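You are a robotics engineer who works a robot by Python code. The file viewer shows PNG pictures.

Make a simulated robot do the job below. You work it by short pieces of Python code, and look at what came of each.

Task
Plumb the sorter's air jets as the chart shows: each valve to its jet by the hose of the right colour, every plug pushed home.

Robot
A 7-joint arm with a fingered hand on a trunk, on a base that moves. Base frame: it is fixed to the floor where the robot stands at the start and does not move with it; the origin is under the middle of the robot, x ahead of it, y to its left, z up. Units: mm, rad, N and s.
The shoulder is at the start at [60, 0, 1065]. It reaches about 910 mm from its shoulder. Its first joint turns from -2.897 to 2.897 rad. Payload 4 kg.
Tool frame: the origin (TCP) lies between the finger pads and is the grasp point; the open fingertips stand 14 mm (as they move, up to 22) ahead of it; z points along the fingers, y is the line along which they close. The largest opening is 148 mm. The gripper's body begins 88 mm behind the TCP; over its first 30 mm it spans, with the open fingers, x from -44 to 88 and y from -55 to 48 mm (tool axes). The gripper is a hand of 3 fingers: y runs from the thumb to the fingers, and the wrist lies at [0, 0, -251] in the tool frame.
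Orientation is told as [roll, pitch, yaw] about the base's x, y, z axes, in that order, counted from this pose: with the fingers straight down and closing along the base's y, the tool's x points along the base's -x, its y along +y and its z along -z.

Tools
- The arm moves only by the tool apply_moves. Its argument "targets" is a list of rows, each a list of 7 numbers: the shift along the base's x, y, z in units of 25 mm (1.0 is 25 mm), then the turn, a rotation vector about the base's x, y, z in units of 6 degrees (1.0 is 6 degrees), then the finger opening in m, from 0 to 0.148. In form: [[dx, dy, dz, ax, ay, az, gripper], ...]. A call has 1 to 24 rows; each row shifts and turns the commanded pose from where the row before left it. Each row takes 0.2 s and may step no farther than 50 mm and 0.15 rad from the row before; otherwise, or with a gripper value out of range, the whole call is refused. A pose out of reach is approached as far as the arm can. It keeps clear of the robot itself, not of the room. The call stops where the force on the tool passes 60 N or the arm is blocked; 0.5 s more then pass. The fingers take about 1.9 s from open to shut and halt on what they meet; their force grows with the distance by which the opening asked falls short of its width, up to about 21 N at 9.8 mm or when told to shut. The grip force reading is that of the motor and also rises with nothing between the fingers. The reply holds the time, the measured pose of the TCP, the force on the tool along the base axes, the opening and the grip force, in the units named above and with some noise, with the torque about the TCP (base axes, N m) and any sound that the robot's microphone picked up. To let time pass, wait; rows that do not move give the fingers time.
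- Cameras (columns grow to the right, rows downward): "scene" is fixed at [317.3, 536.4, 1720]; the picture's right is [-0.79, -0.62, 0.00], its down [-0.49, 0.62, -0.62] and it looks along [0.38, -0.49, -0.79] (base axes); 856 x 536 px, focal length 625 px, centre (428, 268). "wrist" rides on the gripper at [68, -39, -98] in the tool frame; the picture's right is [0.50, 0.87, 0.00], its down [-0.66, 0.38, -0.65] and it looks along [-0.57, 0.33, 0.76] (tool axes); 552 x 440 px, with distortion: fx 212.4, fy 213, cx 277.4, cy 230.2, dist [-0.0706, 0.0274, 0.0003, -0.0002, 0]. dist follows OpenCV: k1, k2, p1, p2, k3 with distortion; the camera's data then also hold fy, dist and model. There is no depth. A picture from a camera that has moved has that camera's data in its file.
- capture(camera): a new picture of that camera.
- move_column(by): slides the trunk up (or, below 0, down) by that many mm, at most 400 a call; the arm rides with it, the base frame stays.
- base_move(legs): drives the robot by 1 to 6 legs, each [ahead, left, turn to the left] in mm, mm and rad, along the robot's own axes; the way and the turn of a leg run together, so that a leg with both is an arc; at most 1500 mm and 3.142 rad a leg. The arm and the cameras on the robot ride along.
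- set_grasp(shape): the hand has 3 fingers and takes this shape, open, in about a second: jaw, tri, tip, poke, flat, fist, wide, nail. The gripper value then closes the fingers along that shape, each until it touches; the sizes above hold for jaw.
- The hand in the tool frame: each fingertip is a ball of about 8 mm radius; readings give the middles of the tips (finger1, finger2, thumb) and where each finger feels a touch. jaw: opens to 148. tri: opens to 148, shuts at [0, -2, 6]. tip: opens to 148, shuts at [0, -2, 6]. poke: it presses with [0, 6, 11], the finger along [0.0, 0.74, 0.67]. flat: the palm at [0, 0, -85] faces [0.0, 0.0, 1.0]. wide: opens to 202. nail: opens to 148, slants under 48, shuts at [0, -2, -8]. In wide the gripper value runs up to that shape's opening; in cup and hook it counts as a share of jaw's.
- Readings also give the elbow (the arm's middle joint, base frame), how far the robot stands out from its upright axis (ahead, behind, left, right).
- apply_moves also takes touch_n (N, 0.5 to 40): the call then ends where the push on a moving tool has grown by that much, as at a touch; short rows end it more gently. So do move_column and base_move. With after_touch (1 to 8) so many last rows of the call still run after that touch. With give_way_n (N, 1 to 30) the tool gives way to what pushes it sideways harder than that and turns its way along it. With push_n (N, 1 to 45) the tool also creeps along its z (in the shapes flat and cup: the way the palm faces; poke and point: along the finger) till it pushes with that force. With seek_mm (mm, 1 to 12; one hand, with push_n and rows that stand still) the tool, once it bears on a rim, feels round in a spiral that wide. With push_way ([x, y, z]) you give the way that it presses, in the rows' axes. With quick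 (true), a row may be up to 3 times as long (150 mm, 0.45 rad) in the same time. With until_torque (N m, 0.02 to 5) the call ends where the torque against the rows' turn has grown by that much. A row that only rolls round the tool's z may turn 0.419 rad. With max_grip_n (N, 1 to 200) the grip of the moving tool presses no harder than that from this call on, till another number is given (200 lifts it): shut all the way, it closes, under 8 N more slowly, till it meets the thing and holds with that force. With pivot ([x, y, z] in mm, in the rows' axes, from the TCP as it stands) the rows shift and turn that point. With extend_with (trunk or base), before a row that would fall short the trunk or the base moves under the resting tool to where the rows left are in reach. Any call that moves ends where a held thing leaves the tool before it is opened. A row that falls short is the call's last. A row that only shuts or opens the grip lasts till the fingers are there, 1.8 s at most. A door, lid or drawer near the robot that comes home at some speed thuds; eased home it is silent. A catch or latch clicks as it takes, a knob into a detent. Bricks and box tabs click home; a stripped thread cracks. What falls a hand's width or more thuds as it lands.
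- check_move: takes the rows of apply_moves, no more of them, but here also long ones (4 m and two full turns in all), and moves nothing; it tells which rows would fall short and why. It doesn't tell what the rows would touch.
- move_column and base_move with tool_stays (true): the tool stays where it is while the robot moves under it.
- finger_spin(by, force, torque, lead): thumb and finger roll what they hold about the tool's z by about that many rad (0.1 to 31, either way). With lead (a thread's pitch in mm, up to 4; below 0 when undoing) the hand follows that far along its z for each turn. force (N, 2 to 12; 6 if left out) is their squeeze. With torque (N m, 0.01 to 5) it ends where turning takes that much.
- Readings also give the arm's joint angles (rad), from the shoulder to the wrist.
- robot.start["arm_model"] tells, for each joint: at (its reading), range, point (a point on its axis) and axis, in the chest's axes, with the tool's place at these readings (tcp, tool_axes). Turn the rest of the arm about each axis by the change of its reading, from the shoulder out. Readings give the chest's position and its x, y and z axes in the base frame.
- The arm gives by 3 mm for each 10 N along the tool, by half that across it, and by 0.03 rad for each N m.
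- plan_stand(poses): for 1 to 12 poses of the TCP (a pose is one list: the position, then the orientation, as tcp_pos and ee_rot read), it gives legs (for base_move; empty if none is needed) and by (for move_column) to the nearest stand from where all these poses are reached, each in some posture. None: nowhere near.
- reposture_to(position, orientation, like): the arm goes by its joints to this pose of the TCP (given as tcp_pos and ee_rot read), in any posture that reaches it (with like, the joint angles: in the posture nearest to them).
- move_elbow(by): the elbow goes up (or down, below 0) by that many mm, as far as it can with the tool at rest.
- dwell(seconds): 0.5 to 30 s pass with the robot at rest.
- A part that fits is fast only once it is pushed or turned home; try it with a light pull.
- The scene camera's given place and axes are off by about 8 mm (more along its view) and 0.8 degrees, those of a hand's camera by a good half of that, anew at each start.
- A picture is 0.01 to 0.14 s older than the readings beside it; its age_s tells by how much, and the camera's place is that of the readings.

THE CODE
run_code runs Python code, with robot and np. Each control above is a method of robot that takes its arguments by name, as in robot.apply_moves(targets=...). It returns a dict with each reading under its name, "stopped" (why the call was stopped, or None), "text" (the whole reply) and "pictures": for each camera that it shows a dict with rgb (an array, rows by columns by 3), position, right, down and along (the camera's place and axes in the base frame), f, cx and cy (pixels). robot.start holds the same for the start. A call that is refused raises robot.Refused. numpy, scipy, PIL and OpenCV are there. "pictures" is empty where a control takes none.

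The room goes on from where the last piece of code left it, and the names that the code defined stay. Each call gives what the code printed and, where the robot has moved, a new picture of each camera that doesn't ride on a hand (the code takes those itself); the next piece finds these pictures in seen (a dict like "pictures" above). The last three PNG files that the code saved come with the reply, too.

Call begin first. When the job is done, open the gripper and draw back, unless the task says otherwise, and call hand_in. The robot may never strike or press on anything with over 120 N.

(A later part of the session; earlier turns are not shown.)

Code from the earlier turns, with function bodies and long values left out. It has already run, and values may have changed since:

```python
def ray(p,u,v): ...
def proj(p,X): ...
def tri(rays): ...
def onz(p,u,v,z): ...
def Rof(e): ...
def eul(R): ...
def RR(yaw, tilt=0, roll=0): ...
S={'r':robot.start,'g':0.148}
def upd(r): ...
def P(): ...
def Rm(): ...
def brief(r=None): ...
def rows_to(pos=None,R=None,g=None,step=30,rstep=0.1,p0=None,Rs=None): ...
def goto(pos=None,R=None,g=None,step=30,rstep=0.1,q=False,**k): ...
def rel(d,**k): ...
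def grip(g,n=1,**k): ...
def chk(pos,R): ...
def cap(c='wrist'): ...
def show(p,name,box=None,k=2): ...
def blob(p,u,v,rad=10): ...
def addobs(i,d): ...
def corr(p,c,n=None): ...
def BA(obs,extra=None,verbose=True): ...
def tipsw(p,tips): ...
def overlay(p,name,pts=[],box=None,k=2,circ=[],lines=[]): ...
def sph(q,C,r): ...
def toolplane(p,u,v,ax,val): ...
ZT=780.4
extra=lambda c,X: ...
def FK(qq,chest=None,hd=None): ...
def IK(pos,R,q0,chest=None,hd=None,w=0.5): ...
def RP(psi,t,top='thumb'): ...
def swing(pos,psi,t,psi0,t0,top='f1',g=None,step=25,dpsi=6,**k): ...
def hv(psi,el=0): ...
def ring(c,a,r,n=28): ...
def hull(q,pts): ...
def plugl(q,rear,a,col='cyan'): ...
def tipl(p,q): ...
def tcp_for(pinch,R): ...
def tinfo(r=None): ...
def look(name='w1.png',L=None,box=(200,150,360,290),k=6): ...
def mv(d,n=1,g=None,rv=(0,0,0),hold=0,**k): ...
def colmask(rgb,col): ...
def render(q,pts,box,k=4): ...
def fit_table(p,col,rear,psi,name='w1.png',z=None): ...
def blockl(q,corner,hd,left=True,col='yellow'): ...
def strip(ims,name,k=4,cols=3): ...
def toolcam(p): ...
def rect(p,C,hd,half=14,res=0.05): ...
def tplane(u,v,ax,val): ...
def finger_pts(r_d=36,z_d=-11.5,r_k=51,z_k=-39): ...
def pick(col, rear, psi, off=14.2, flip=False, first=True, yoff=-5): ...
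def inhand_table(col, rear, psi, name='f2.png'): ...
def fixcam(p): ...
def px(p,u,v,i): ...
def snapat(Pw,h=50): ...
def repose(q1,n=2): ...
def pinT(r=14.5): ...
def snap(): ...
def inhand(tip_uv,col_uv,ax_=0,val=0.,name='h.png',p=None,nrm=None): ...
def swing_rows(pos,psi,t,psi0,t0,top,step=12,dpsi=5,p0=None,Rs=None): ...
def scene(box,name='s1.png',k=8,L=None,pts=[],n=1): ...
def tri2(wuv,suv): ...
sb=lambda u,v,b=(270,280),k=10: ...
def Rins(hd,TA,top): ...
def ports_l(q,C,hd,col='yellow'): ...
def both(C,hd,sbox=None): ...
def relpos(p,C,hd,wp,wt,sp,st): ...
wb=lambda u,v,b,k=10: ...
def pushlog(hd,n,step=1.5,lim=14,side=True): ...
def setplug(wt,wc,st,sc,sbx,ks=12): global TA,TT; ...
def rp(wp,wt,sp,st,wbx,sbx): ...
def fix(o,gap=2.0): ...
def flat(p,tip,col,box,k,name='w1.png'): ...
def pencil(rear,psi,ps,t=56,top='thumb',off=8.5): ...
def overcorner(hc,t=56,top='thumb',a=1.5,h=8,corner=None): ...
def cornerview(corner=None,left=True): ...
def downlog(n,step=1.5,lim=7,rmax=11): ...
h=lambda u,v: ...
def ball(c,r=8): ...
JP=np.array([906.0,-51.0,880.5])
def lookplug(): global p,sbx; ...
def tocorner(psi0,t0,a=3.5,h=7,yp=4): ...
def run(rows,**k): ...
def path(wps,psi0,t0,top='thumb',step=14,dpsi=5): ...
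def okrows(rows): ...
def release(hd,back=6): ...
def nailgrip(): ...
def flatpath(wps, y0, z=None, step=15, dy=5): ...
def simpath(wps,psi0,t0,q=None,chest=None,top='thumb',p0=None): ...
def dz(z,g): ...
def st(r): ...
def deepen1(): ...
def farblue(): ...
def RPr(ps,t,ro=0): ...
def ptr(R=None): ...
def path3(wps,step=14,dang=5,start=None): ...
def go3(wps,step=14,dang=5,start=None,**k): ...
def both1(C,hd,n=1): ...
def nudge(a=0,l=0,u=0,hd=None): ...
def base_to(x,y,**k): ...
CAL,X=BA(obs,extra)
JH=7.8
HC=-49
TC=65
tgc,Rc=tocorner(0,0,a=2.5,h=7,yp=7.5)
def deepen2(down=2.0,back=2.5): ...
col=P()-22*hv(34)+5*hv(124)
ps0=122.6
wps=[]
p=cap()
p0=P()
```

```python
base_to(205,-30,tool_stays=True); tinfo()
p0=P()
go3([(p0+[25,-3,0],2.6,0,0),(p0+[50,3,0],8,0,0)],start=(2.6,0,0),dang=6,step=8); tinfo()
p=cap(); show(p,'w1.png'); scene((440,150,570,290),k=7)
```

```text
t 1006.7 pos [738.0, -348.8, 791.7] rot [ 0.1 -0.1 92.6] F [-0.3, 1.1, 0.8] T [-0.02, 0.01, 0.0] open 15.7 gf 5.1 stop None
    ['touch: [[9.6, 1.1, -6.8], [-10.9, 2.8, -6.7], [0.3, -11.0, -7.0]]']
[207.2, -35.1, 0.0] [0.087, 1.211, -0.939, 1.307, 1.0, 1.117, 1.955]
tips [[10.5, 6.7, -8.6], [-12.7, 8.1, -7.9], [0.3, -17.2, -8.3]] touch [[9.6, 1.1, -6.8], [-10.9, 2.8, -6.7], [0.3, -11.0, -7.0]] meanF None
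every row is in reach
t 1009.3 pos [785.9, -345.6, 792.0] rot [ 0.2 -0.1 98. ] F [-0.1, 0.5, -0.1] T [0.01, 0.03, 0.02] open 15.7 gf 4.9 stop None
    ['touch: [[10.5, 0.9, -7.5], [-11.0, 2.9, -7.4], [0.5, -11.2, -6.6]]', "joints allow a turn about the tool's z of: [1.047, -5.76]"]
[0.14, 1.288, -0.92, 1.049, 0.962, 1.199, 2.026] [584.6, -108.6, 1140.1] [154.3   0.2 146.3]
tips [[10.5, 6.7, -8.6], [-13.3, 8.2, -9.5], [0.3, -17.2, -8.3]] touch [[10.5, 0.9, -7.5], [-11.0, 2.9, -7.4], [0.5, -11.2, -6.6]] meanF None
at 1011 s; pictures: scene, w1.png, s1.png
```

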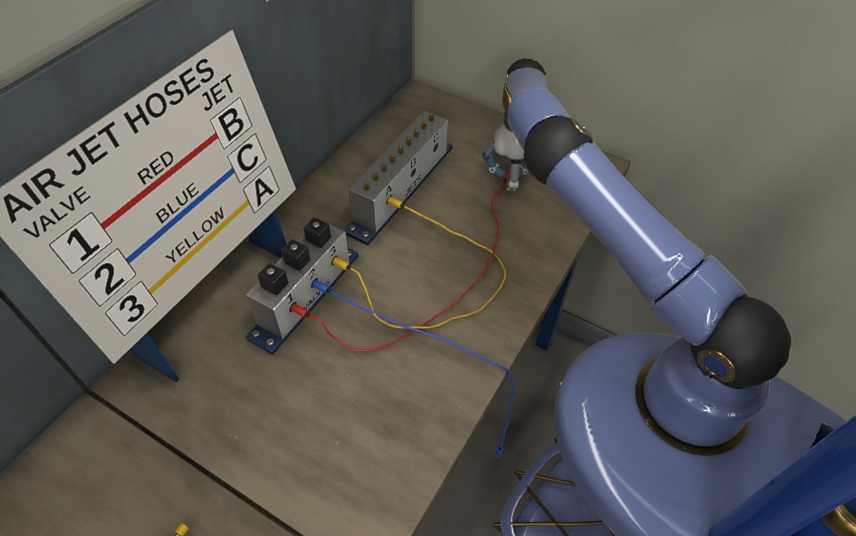

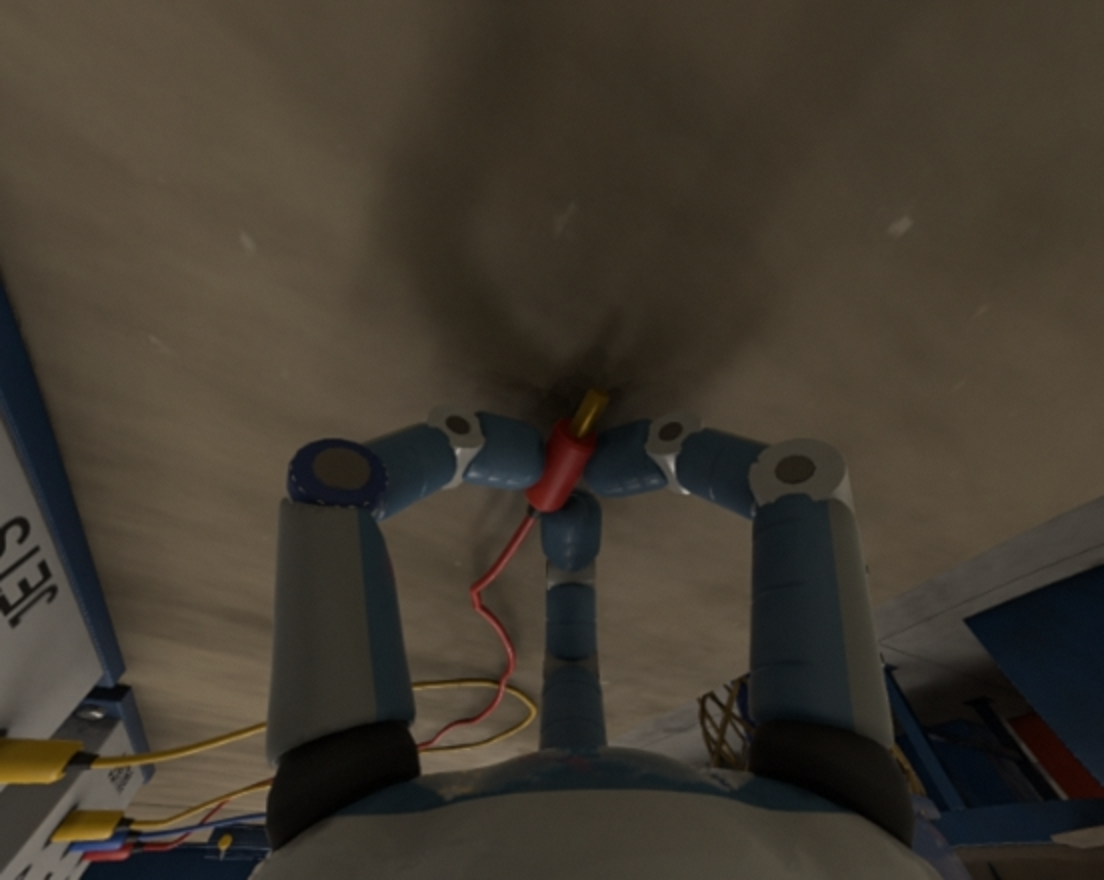

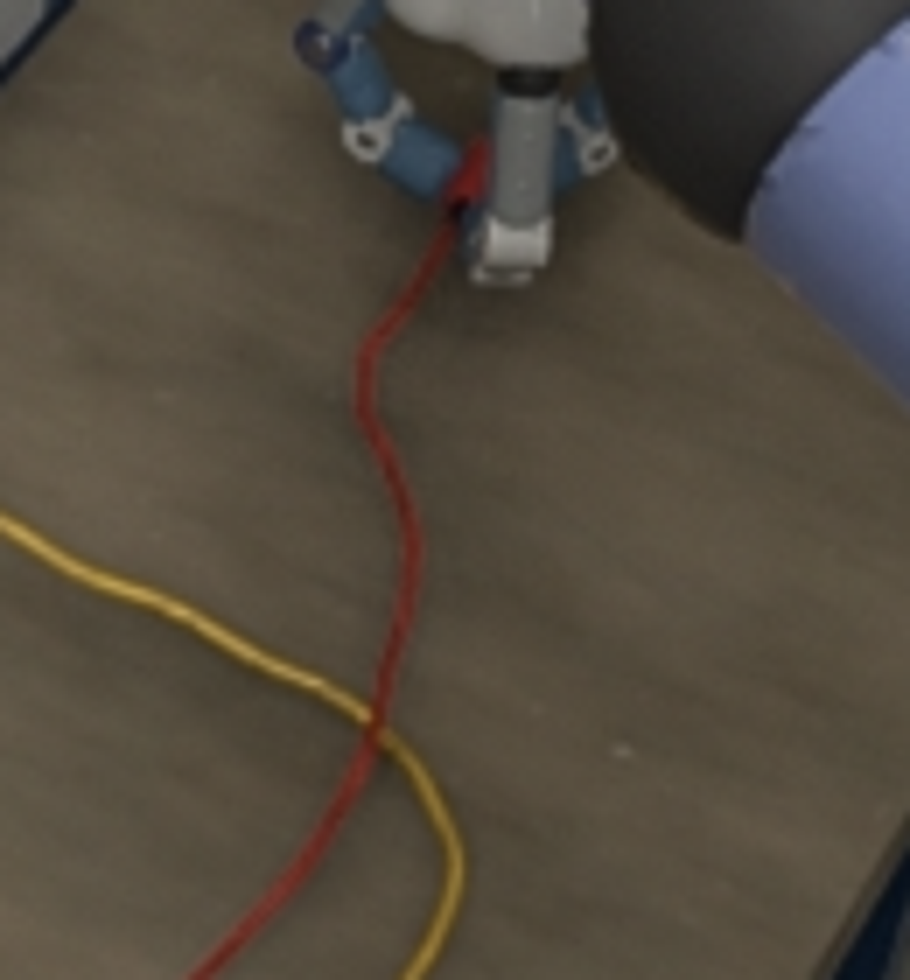

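```python
mv([0,0,-14],10,touch_n=2.5)
ims=[snap()]
grip(0.022,2); ims.append(snap()); robot.dwell(seconds=1); ims.append(snap())
grip(0.028,2); ims.append(snap())
grip(0.036,2); ims.append(snap())
mv([0,0,30],4); ims.append(snap())
strip(ims,'w2.png')
p=cap(); rear,psi=fit_table(p,'red',np.array([783,-331,ZT+6.5]),-80,'f1.png')
```

```text
t 1016.4 pos [788.2, -346.2, 780.7] rot [ 0.  -0.1 98. ] F [-0.8, 0.5, 0.8] T [-0.01, 0.0, -0.01] open 16.1 gf 5.1 stop stopped in row 10: the force on the tool changed by as much as was asked; the commanded pose now lies on the row's line, as far along as the tool got
    ['touch: [[9.8, 0.4, -6.6], [-9.6, 2.4, -6.9], [0.5, -12.2, -6.7]]', "joints allow a turn about the tool's z of: [1.047, -5.76]", "stopped in row 10: the force on the tool changed by as much as was asked; the commanded pose now lies on the row's line, as far along as the tool got"]
tips [[10.5, 6.7, -8.6], [-11.5, 9.8, -8.7], [0.3, -17.2, -8.3]] touch [[9.8, 0.4, -6.6], [-9.6, 2.4, -6.9], [0.5, -12.2, -6.7]] meanF None
t 1018.5 pos [786.6, -346.6, 780.3] rot [ 0.1 -0.1 98. ] F [-1.1, 0.6, 0.0] T [0.0, -0.02, -0.03] open 21.6 gf 0.0 stop None
    ['mean force: [-0.04, 0.48, 0.25]', "joints allow a turn about the tool's z of: [1.047, -5.76]"]
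t 1022.0 pos [786.7, -346.5, 780.4] rot [ 0.1 -0.1 98. ] F [0.7, 0.1, 0.0] T [-0.01, -0.02, -0.01] open 26.7 gf 0.1 stop None
    ['mean force: [-0.29, -0.37, -0.31]', "joints allow a turn about the tool's z of: [1.047, -5.76]"]
t 1023.8 pos [786.7, -346.5, 780.4] rot [ 0.1 -0.1 98. ] F [-0.9, 0.2, -0.1] T [0.0, -0.04, 0.02] open 34.0 gf 0.1 stop None
    ['mean force: [-0.11, 0.06, 0.13]', "joints allow a turn about the tool's z of: [1.047, -5.76]"]
t 1025.9 pos [787.2, -346.7, 808.6] rot [ 0.1 -0.1 98. ] F [-0.9, -0.5, -0.7] T [0.0, 0.01, -0.04] open 34.1 gf 0.1 stop None
    ["joints allow a turn about the tool's z of: [1.047, -5.76]"]
tips [[21.9, 13.1, -7.3], [-23.3, 13.2, -8.2], [0.2, -25.4, -7.7]] touch None meanF None
rear [ 788.02 -334.72  786.9 ] psi -77.1 score 692
at 1028 s; pictures: scene, w2.png, f1.png
```

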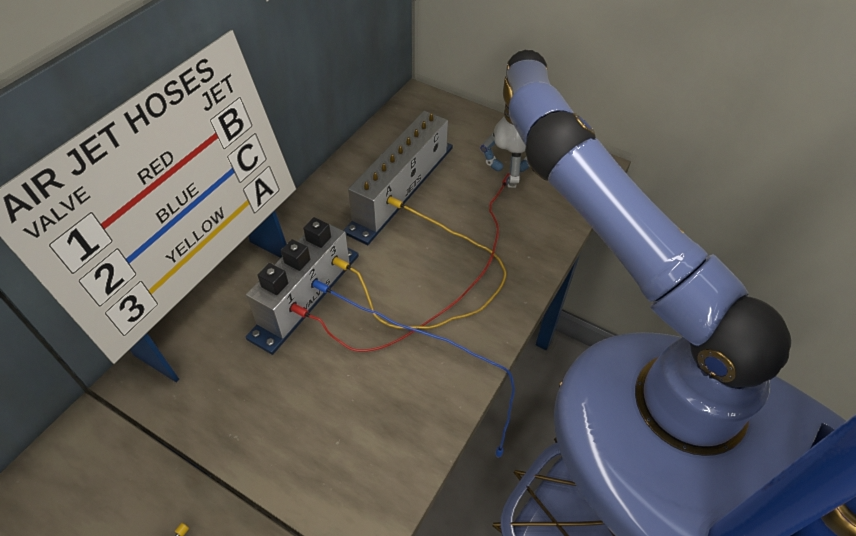

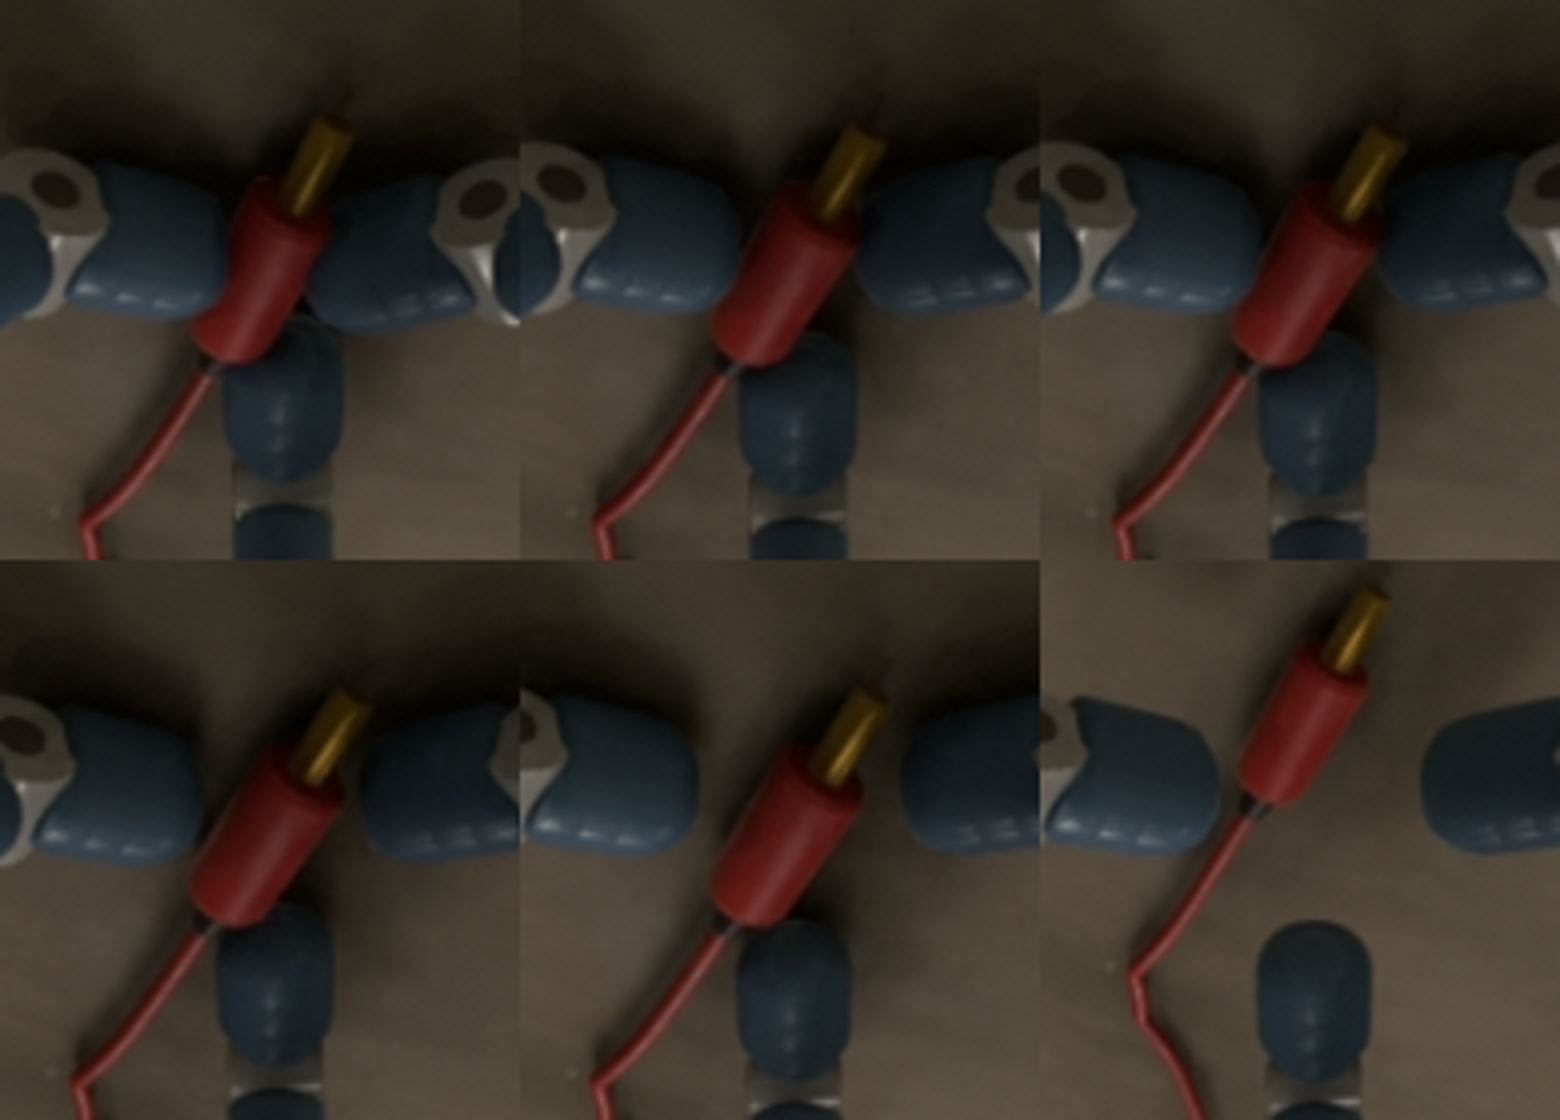

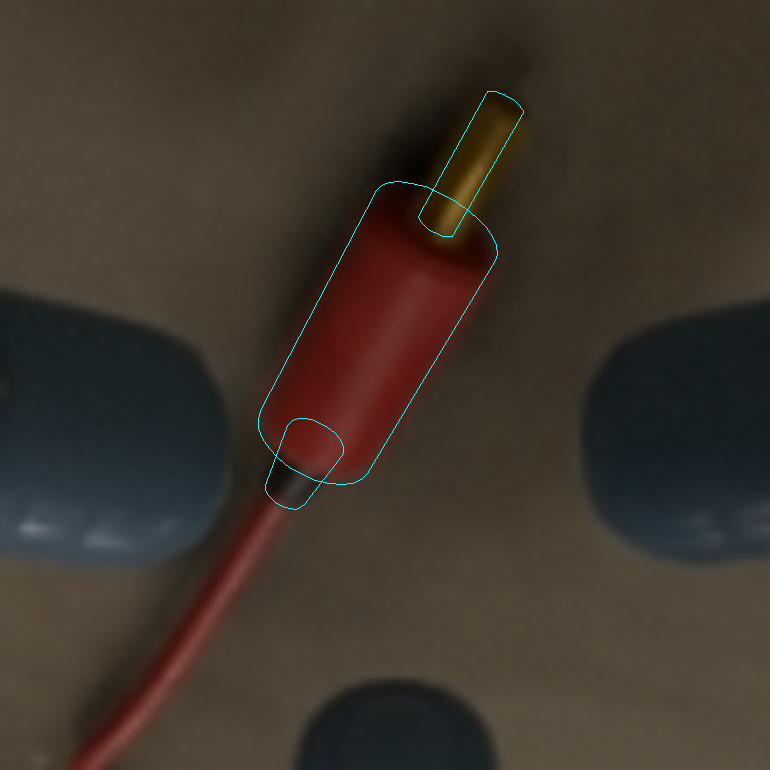

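```python
mv([0,0,60],3)
r=upd(robot.set_grasp(shape='jaw')); S['g']=0.148
grip(0.03,2)
psi=-78; ps=-78
pin=rear+9*hv(psi); pin[2]=ZT+8.4; tg=pin-RP(ps,56)@pinT(); print(tg)
w=[((785,-335,860),0,25),((788,-335,850),-35,40),(tg+[0,0,35],-78,56),(tg+[0,0,11],-78,56)]
q=simpath(w,8,0)
w2=[(tg+[0,0,60],-78,56),((830,-200,940),-60,56),((870,-60,940),-49,56),(tgc+[0,0,16],HC,56),(tgc,HC,TC)]
simpath(w2,-78,56,q=q,p0=tg+[0,0,11])
```

```text
t 1031.7 pos [787.0, -346.9, 869.3] rot [ 0.  -0.1 98. ] F [0.1, 0.0, 0.4] T [0.0, 0.04, -0.03] open 34.1 gf 0.0 stop None
    ["joints allow a turn about the tool's z of: [1.047, -5.76]"]
tips [[21.9, 13.1, -7.3], [-23.3, 13.2, -8.2], [0.2, -25.4, -7.7]] touch None meanF None
t 1036.2 pos [787.5, -346.8, 867.6] rot [ 0.1 -0.1 98. ] F [-0.4, 0.2, 0.6] T [0.0, -0.02, 0.0] open 29.6 gf 0.0 stop None
    ['mean force: [-0.01, 0.06, -0.03]', "joints allow a turn about the tool's z of: [1.047, -5.76]"]
[ 789.77 -342.95  797.94]
[ 785 -335  860] 0 25 [ 0.1   0.92 -0.8   1.61  1.32  0.85  1.63] 0.0
[ 788 -335  850] -35 40 [-0.14  0.91 -0.83  1.9   2.1   0.43  1.53] 0.0
[ 790. -343.  833.] -78 56 [-0.4   1.23 -0.91  1.66  2.69 -0.29  1.87] 0.0
[ 790. -343.  809.] -78 56 [-0.4   1.3  -0.9   1.63  2.7  -0.27  1.9 ] 0.0
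[ 790. -343.  858.] -78 56 [-0.41  1.17 -0.92  1.67  2.67 -0.31  1.84] 0.0
[ 830 -200  940] -60 56 [-0.74  0.94 -0.99  1.83  2.57 -0.28  1.75] 0.0
[870 -60 940] -49 56 [-0.91  0.95 -0.92  1.73  2.57 -0.39  1.75] 0.0
[903. -47. 920.] -49 56 [-0.83  1.03 -0.85  1.56  2.61 -0.45  1.73] 0.0
[903. -47. 904.] -49 65 [-0.95  1.23 -1.    1.59  2.59 -0.39  1.93] 0.0
at 1037 s; pictures: scene
```

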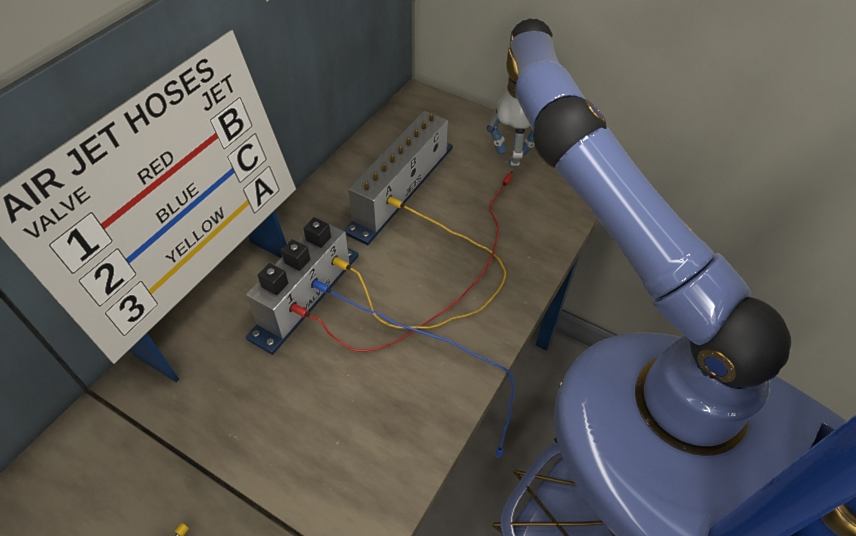

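```python
go3([(a,b,c,0) for a,b,c in w[:3]],start=(8,0,0))
p=cap(); overlay(p,'w1.png',lines=plugl(corr(p,CAL),rear,hv(psi)),k=2)
```

```text
every row is in reach
t 1045.1 pos [791.5, -341.9, 836.1] rot [-56.1   0.   12.1] F [0.0, 0.4, -1.0] T [-0.01, 0.0, -0.01] open 30.0 gf 0.1 stop None
    ["joints allow a turn about the tool's z of: [1.222, -5.411]"]
[-0.36, 1.178, -0.831, 1.653, 2.445, -0.33, 2.053] [575.7, 53.3, 1175.4] [-77.9  56.1   0. ]
at 1046 s; pictures: scene, w1.png
```

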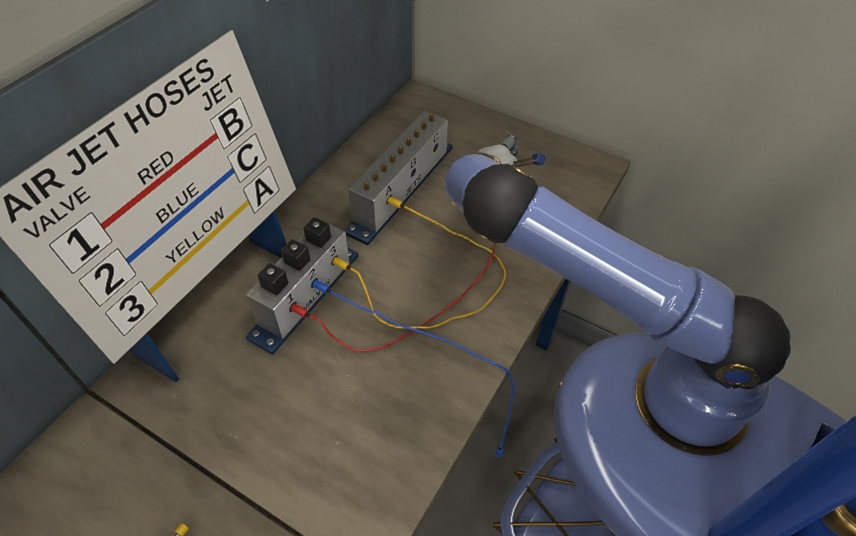

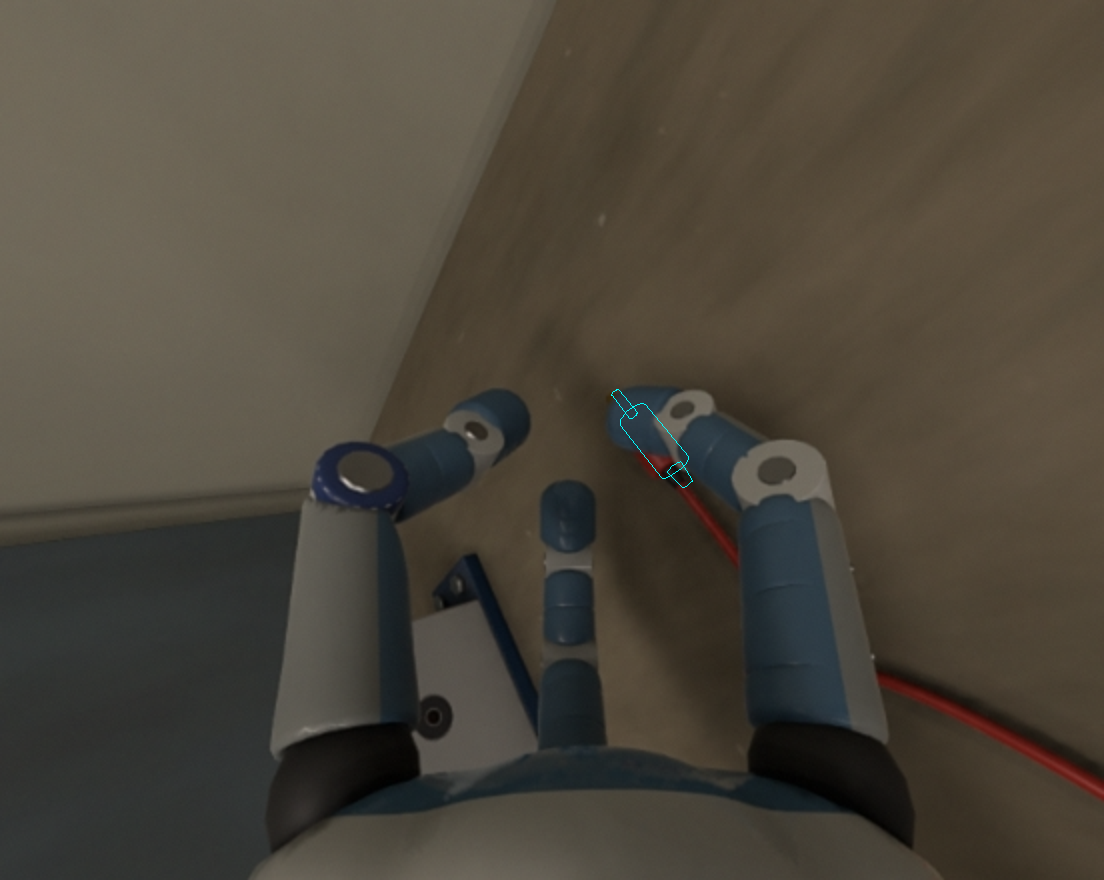

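```python
goto(tg+[0,0,11],RP(ps,56),g=0.03,step=6,touch_n=4); mv([0,0,0],2)
p=cap(); box=(215,165,345,305); overlay(p,'w1.png',lines=plugl(corr(p,CAL),rear,hv(psi)),box=box,k=7)
```

```text
t 1050.4 pos [789.8, -343.3, 810.7] rot [-56.1   0.1  12.1] F [-0.5, 0.7, 0.4] T [0.02, -0.04, -0.01] open 30.0 gf 0.0 stop None
    ["joints allow a turn about the tool's z of: [1.222, -5.411]"]
t 1051.2 pos [789.7, -343.6, 810.3] rot [-56.1   0.1  12.1] F [0.4, -0.3, 0.2] T [0.01, -0.02, 0.03] open 30.0 gf 0.0 stop None
    ['mean force: [0.43, 0.43, 0.24]', "joints allow a turn about the tool's z of: [1.222, -5.411]"]
tips [[19.6, 10.7, 6.1], [-19.1, 12.0, 5.5], [0.0, -22.9, 5.6]] touch None meanF [0.43, 0.43, 0.24]
at 1052 s; pictures: scene, w1.png
```

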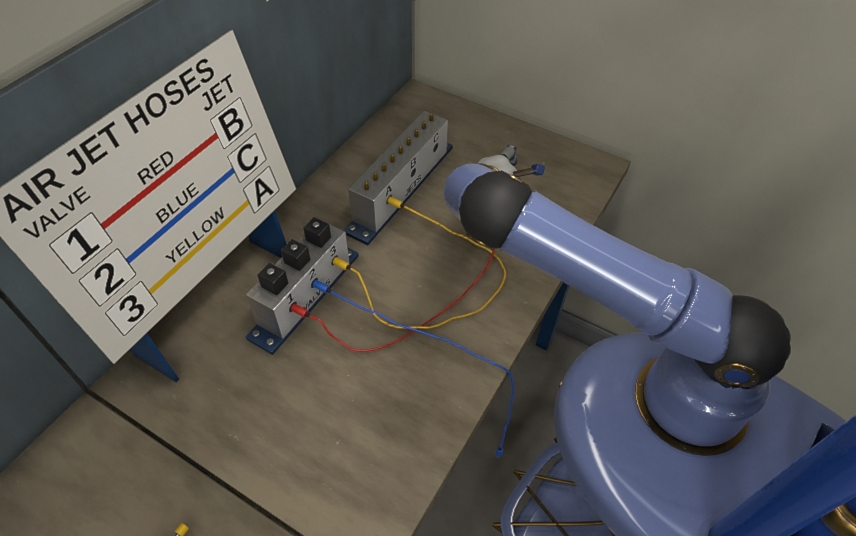

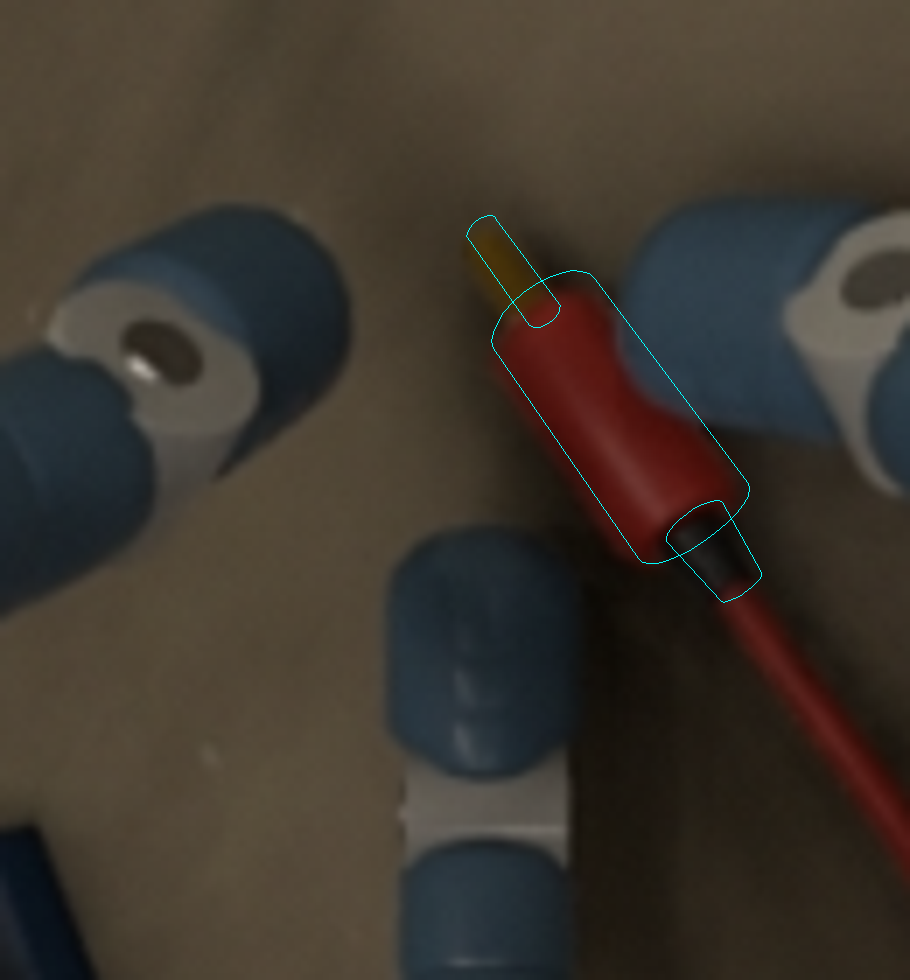

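```python
rear,psi=flat(p,(477,238),(735,590),box,7,'f1.png')
pencil(rear,psi,ps,off=9)
```

```text
tip [ 797.94 -375.37  786.9 ] col [ 787.15 -326.94  786.9 ] len 49.618775165526145 rear [ 788.85 -334.56  786.9 ] psi -77.44233607980013
corr [ 0.99  0.83 -5.36]
t 1056.0 pos [790.9, -343.7, 804.2] rot [-56.1   0.1  12.1] F [-0.6, -0.1, 0.1] T [0.03, 0.03, -0.01] open 22.3 gf 0.0 stop None
    ['mean force: [0.07, 0.03, -0.01]', "joints allow a turn about the tool's z of: [1.222, -5.411]"]
tips [[15.4, 8.3, 5.1], [-16.4, 9.0, 5.7], [-0.5, -18.3, 5.3]] touch None meanF [0.07, 0.03, -0.01]
t 1059.0 pos [790.0, -341.8, 799.0] rot [-56.2   0.   12.2] F [-0.2, -0.3, 3.0] T [-0.01, -0.01, -0.01] open 20.6 gf 0.1 stop stopped in row 8: the force on the tool changed by as much as was asked; the commanded pose now lies on the row's line, as far along as the tool got
    ['touch: [[19.1, 15.1, 11.1], [-19.2, 15.8, 10.1], -]', "joints allow a turn about the tool's z of: [1.222, -5.411]", "stopped in row 8: the force on the tool changed by as much as was asked; the commanded pose now lies on the row's line, as far along as the tool got"]
tips [[15.6, 7.7, 6.2], [-15.3, 7.5, 5.9], [0.7, -19.2, 5.6]] touch [[19.1, 15.1, 11.1], [-19.2, 15.8, 10.1], None] meanF None
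t 1060.2 pos [789.4, -343.5, 799.5] rot [-56.2   0.   12.1] F [-0.1, -1.1, 4.4] T [0.0, -0.02, 0.01] open 22.4 gf 0.2 stop None
    ['mean force: [0.4, -0.56, 4.45]', 'touch: [[19.1, 16.7, 10.7], [-19.4, 15.4, 11.1], -]', "joints allow a turn about the tool's z of: [1.222, -5.411]"]
tips [[15.9, 8.9, 4.9], [-16.0, 9.3, 5.0], [0.7, -19.2, 5.6]] touch [[19.1, 16.7, 10.7], [-19.4, 15.4, 11.1], None] meanF [0.4, -0.56, 4.45]
t 1063.2 pos [790.2, -342.6, 799.0] rot [-56.2   0.1  12.2] F [0.9, -0.3, 2.6] T [-0.01, 0.0, 0.0] open 5.1 gf 4.7 stop None
    ['mean force: [0.1, 0.14, 1.23]', 'touch: [[7.4, 5.7, 6.6], [-6.0, 5.8, 6.1], [0.5, -1.4, 7.5]]', "joints allow a turn about the tool's z of: [1.222, -5.411]"]
tips [[13.4, 4.9, 6.0], [-10.8, 5.4, 6.0], [0.6, -6.0, 5.2]] touch [[7.4, 5.7, 6.6], [-6.0, 5.8, 6.1], [0.5, -1.4, 7.5]] meanF [0.1, 0.14, 1.23]
t 1065.0 pos [790.2, -342.4, 798.7] rot [-56.2   0.1  12.2] F [0.5, 0.1, 3.1] T [-0.03, 0.01, 0.01] open 5.3 gf 5.4 stop None
    ['mean force: [0.04, 0.12, 2.13]', 'touch: [[7.7, 6.2, 6.6], [-6.1, 4.7, 5.4], [0.7, -2.3, 7.4]]', "joints allow a turn about the tool's z of: [1.222, -5.411]"]
tips [[13.4, 4.9, 6.0], [-10.8, 5.4, 6.0], [0.6, -6.0, 5.2]] touch [[7.7, 6.2, 6.6], [-6.1, 4.7, 5.4], [0.7, -2.3, 7.4]] meanF [0.04, 0.12, 2.13]
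t 1067.1 pos [791.3, -342.4, 800.9] rot [-56.1   0.1  12.2] F [-0.1, -0.1, -0.4] T [0.01, 0.02, 0.0] open 5.6 gf 4.8 stop None
    ['touch: [[7.7, 6.9, 7.0], [-4.8, 6.0, 6.4], [0.8, -0.5, 8.4]]', "joints allow a turn about the tool's z of: [1.222, -5.411]"]
tips [[12.8, 6.3, 5.9], [-10.8, 5.4, 6.0], [0.6, -6.0, 5.2]] touch [[7.7, 6.9, 7.0], [-4.8, 6.0, 6.4], [0.8, -0.5, 8.4]] meanF None
at 1068 s; pictures: scene, f1.png, w2.png
```

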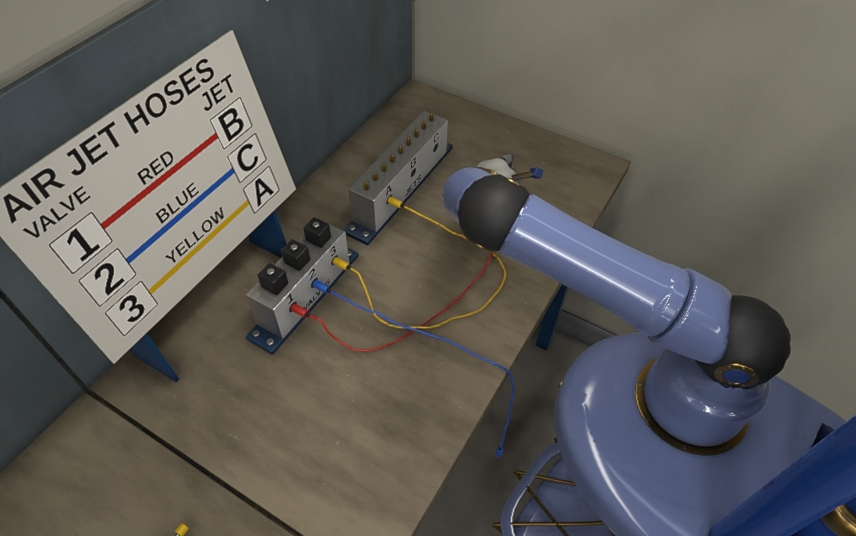

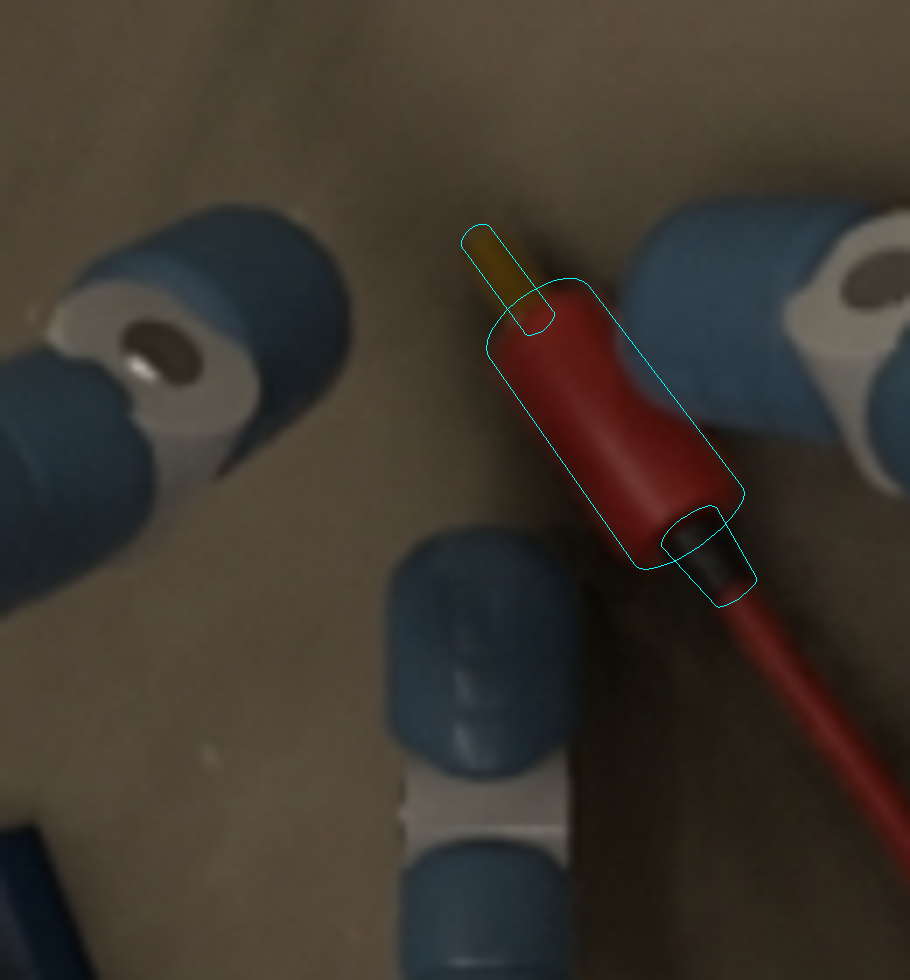

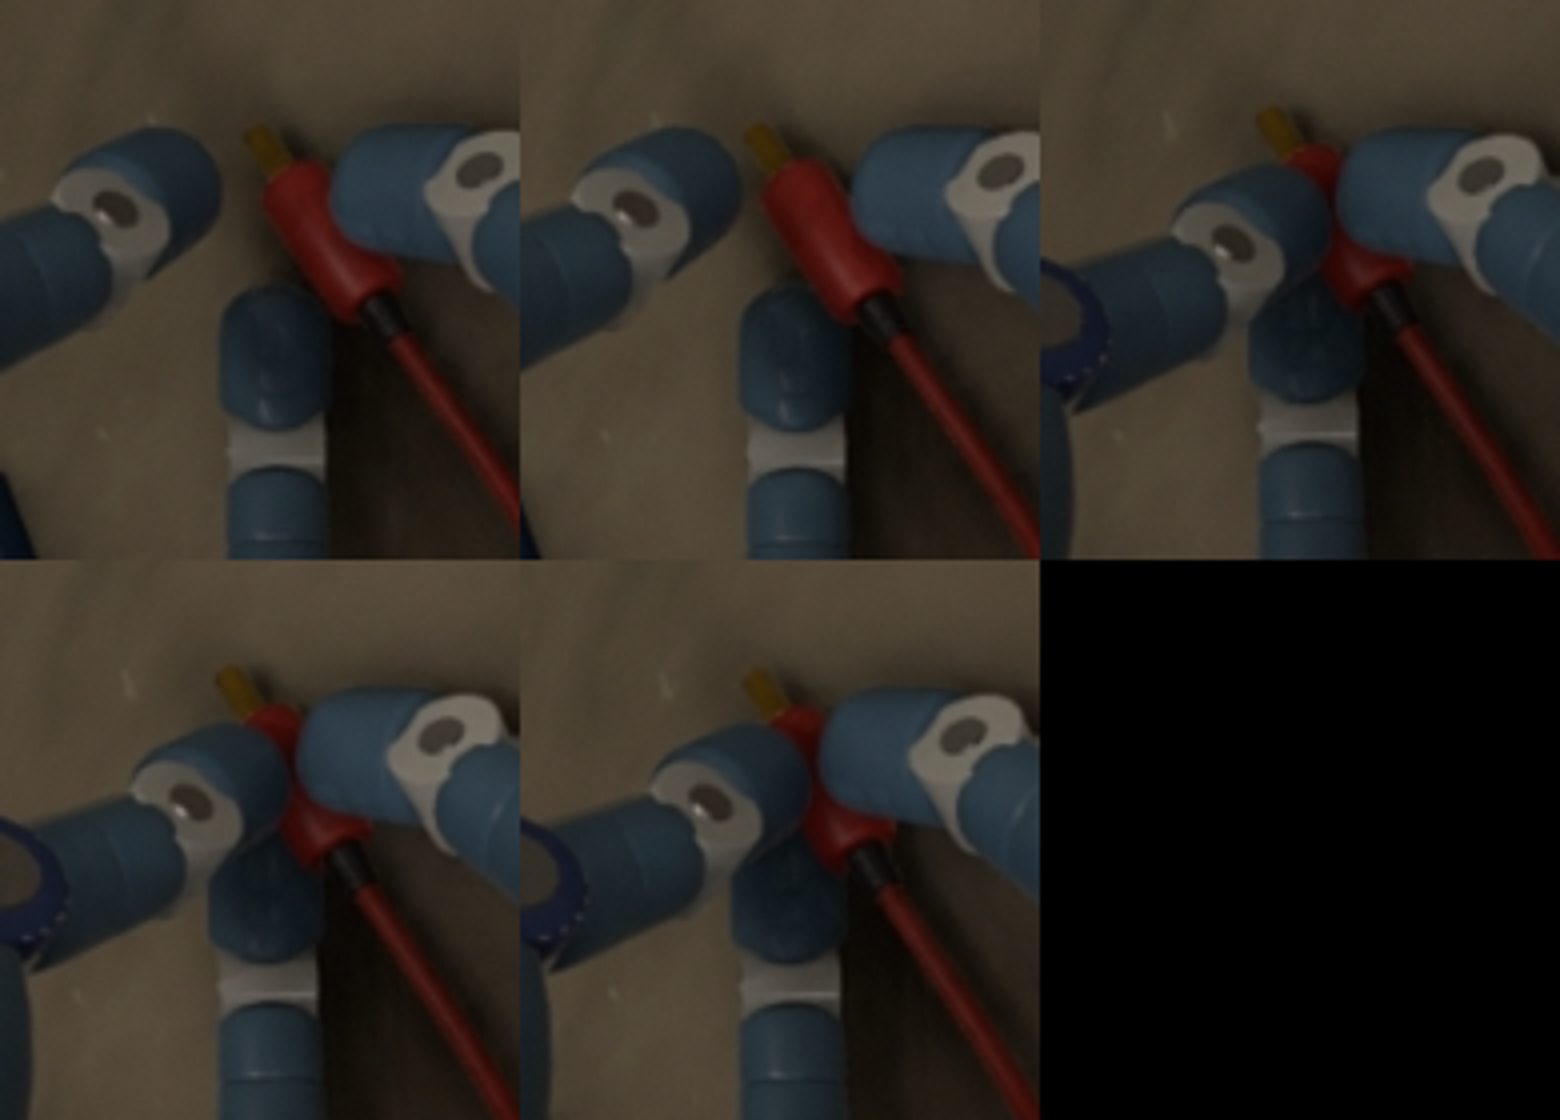

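```python
go3([((789,-335,830),-78,56,0),((780,-290,900),-70,56,0),((770,-180,945),-55,56,0)],max_grip_n=4,step=16); tinfo()
i0=snap()
go3([((790,-40,945),-45,56,0),((850,-15,935),-49,56,0)],step=16); tinfo()
p=cap(); show(p,'w1.png')
```

```text
every row is in reach
t 1074.8 pos [770.8, -180.6, 945.9] rot [-55.7  -0.1  34.5] F [0.5, -0.4, 0.0] T [-0.04, 0.01, 0.03] open 4.8 gf 4.3 stop None
    ['touch: [[6.7, 5.7, 7.5], [-6.2, 5.6, 5.8], [1.5, -1.1, 8.5]]', "joints allow a turn about the tool's z of: [1.396, -5.411]"]
[-0.951, 0.881, -1.133, 2.122, 2.14, -0.119, 2.162] [449.6, 165.8, 1274.3] [-55.4  55.7   0.1]
tips [[12.8, 6.3, 5.9], [-10.8, 5.4, 6.0], [0.6, -6.0, 5.2]] touch [[6.7, 5.7, 7.5], [-6.2, 5.6, 5.8], [1.5, -1.1, 8.5]] meanF None
every row is in reach
t 1079.4 pos [848.9, -14.1, 935.3] rot [-56.3  -0.1  41.3] F [-0.3, 0.5, 0.9] T [-0.04, 0.0, 0.04] open 4.8 gf 4.2 stop None
    ['touch: [[7.6, 7.2, 6.6], [-6.4, 5.2, 6.9], [-0.3, 0.0, 7.7]]', "joints allow a turn about the tool's z of: [1.396, -5.236]"]
[-0.949, 0.874, -0.794, 1.759, 2.347, -0.513, 1.983] [448.9, 170.2, 1264.9] [-48.7  56.3   0.1]
tips [[12.6, 5.7, 5.5], [-10.8, 5.4, 6.0], [0.6, -6.0, 5.2]] touch [[7.6, 7.2, 6.6], [-6.4, 5.2, 6.9], [-0.3, 0.0, 7.7]] meanF None
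at 1080 s; pictures: scene, w1.png
```

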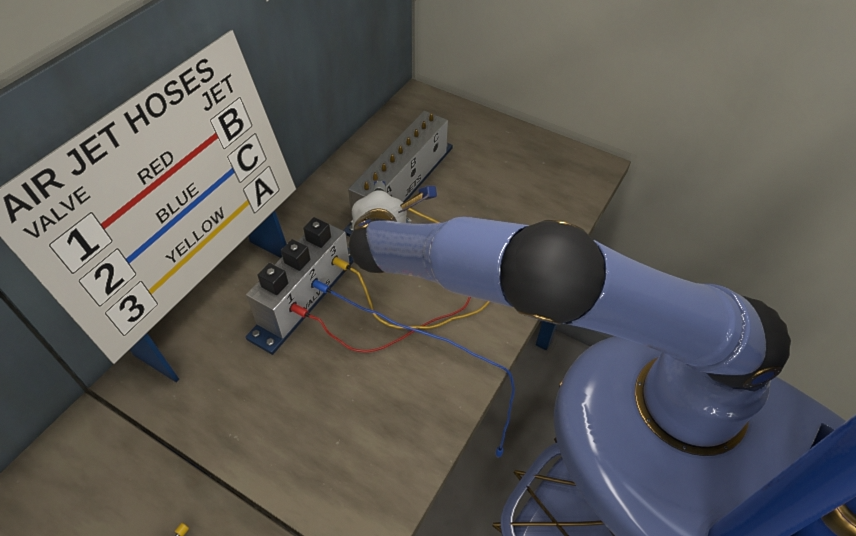

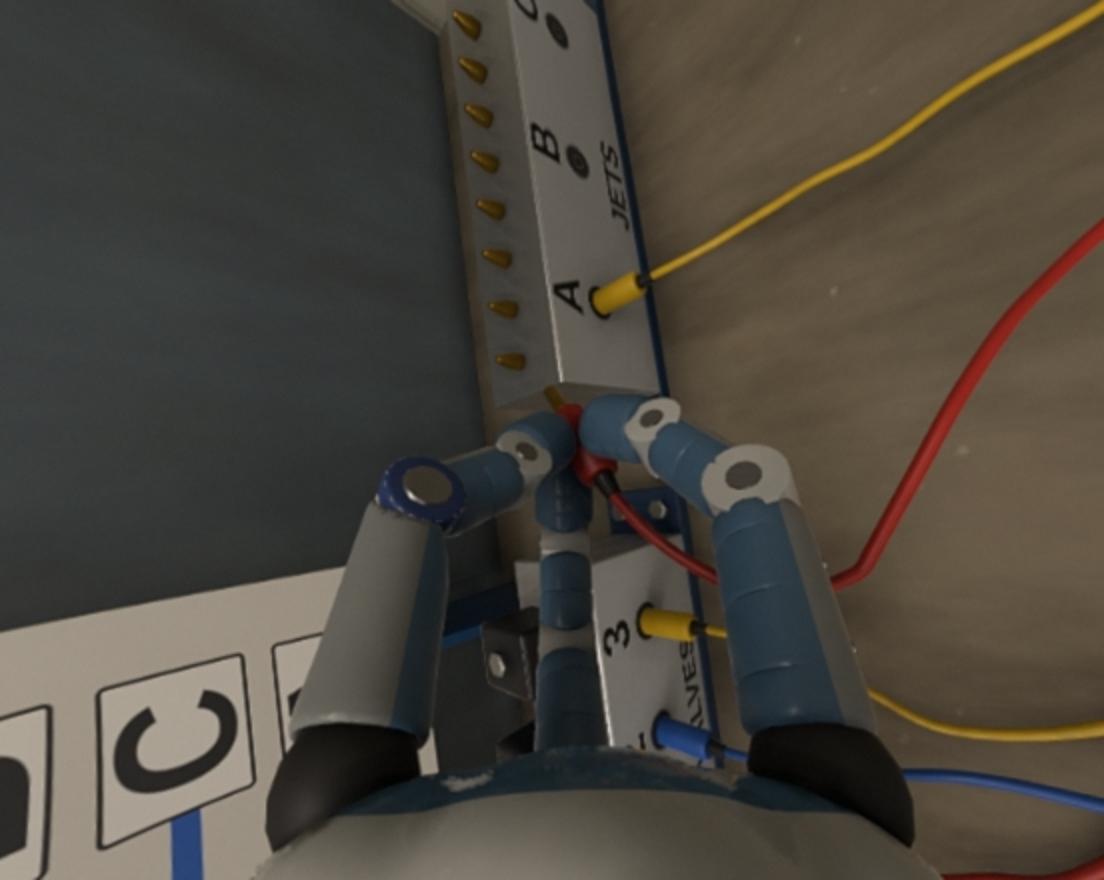

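```python
go3([(tgc+[-8,8,20],HC,56,0),(tgc+[0,0,14],HC,58,0),(tgc+[0,0,3],HC,TC,0)],step=10)
mv(tgc+[0,0,1]-P(),1,hold=3); print(S['r']['joint angles'])
p=cap(); overlay(p,'w1.png',box=(215,165,345,305),k=7,lines=blockl(corr(fixcam(p),CAL),JP,JH),pts=[(proj(corr(fixcam(p),CAL),X['A']),'lime')])
```

```text
every row is in reach
t 1085.9 pos [902.5, -46.6, 906.6] rot [-64.7   0.   41.1] F [0.1, -0.7, -0.3] T [-0.02, -0.01, 0.01] open 4.9 gf 4.3 stop None
    ['touch: [[6.8, 6.9, 5.9], [-5.4, 5.7, 6.9], [-0.3, -0.3, 9.2]]', "joints allow a turn about the tool's z of: [1.222, -5.411]"]
[-0.881, 1.131, -0.869, 1.592, 2.304, -0.459, 2.124] [487.5, 194.8, 1191.8] [-48.9  64.7  -0. ]
t 1087.1 pos [904.0, -48.0, 905.7] rot [-64.8   0.   41.1] F [-0.2, 0.2, 0.0] T [0.01, 0.04, 0.03] open 4.9 gf 4.2 stop None
    ['mean force: [0.23, 0.09, -0.29]', 'touch: [[6.9, 6.8, 6.0], [-6.4, 5.9, 7.1], [0.4, 0.5, 9.1]]', "joints allow a turn about the tool's z of: [1.222, -5.411]"]
tips [[12.6, 5.7, 5.5], [-10.8, 5.4, 6.0], [0.6, -6.0, 5.2]] touch [[6.9, 6.8, 6.0], [-6.4, 5.9, 7.1], [0.4, 0.5, 9.1]] meanF [0.23, 0.09, -0.29]
[-0.878, 1.134, -0.869, 1.587, 2.304, -0.459, 2.126]
at 1088 s; pictures: scene, w1.png
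```

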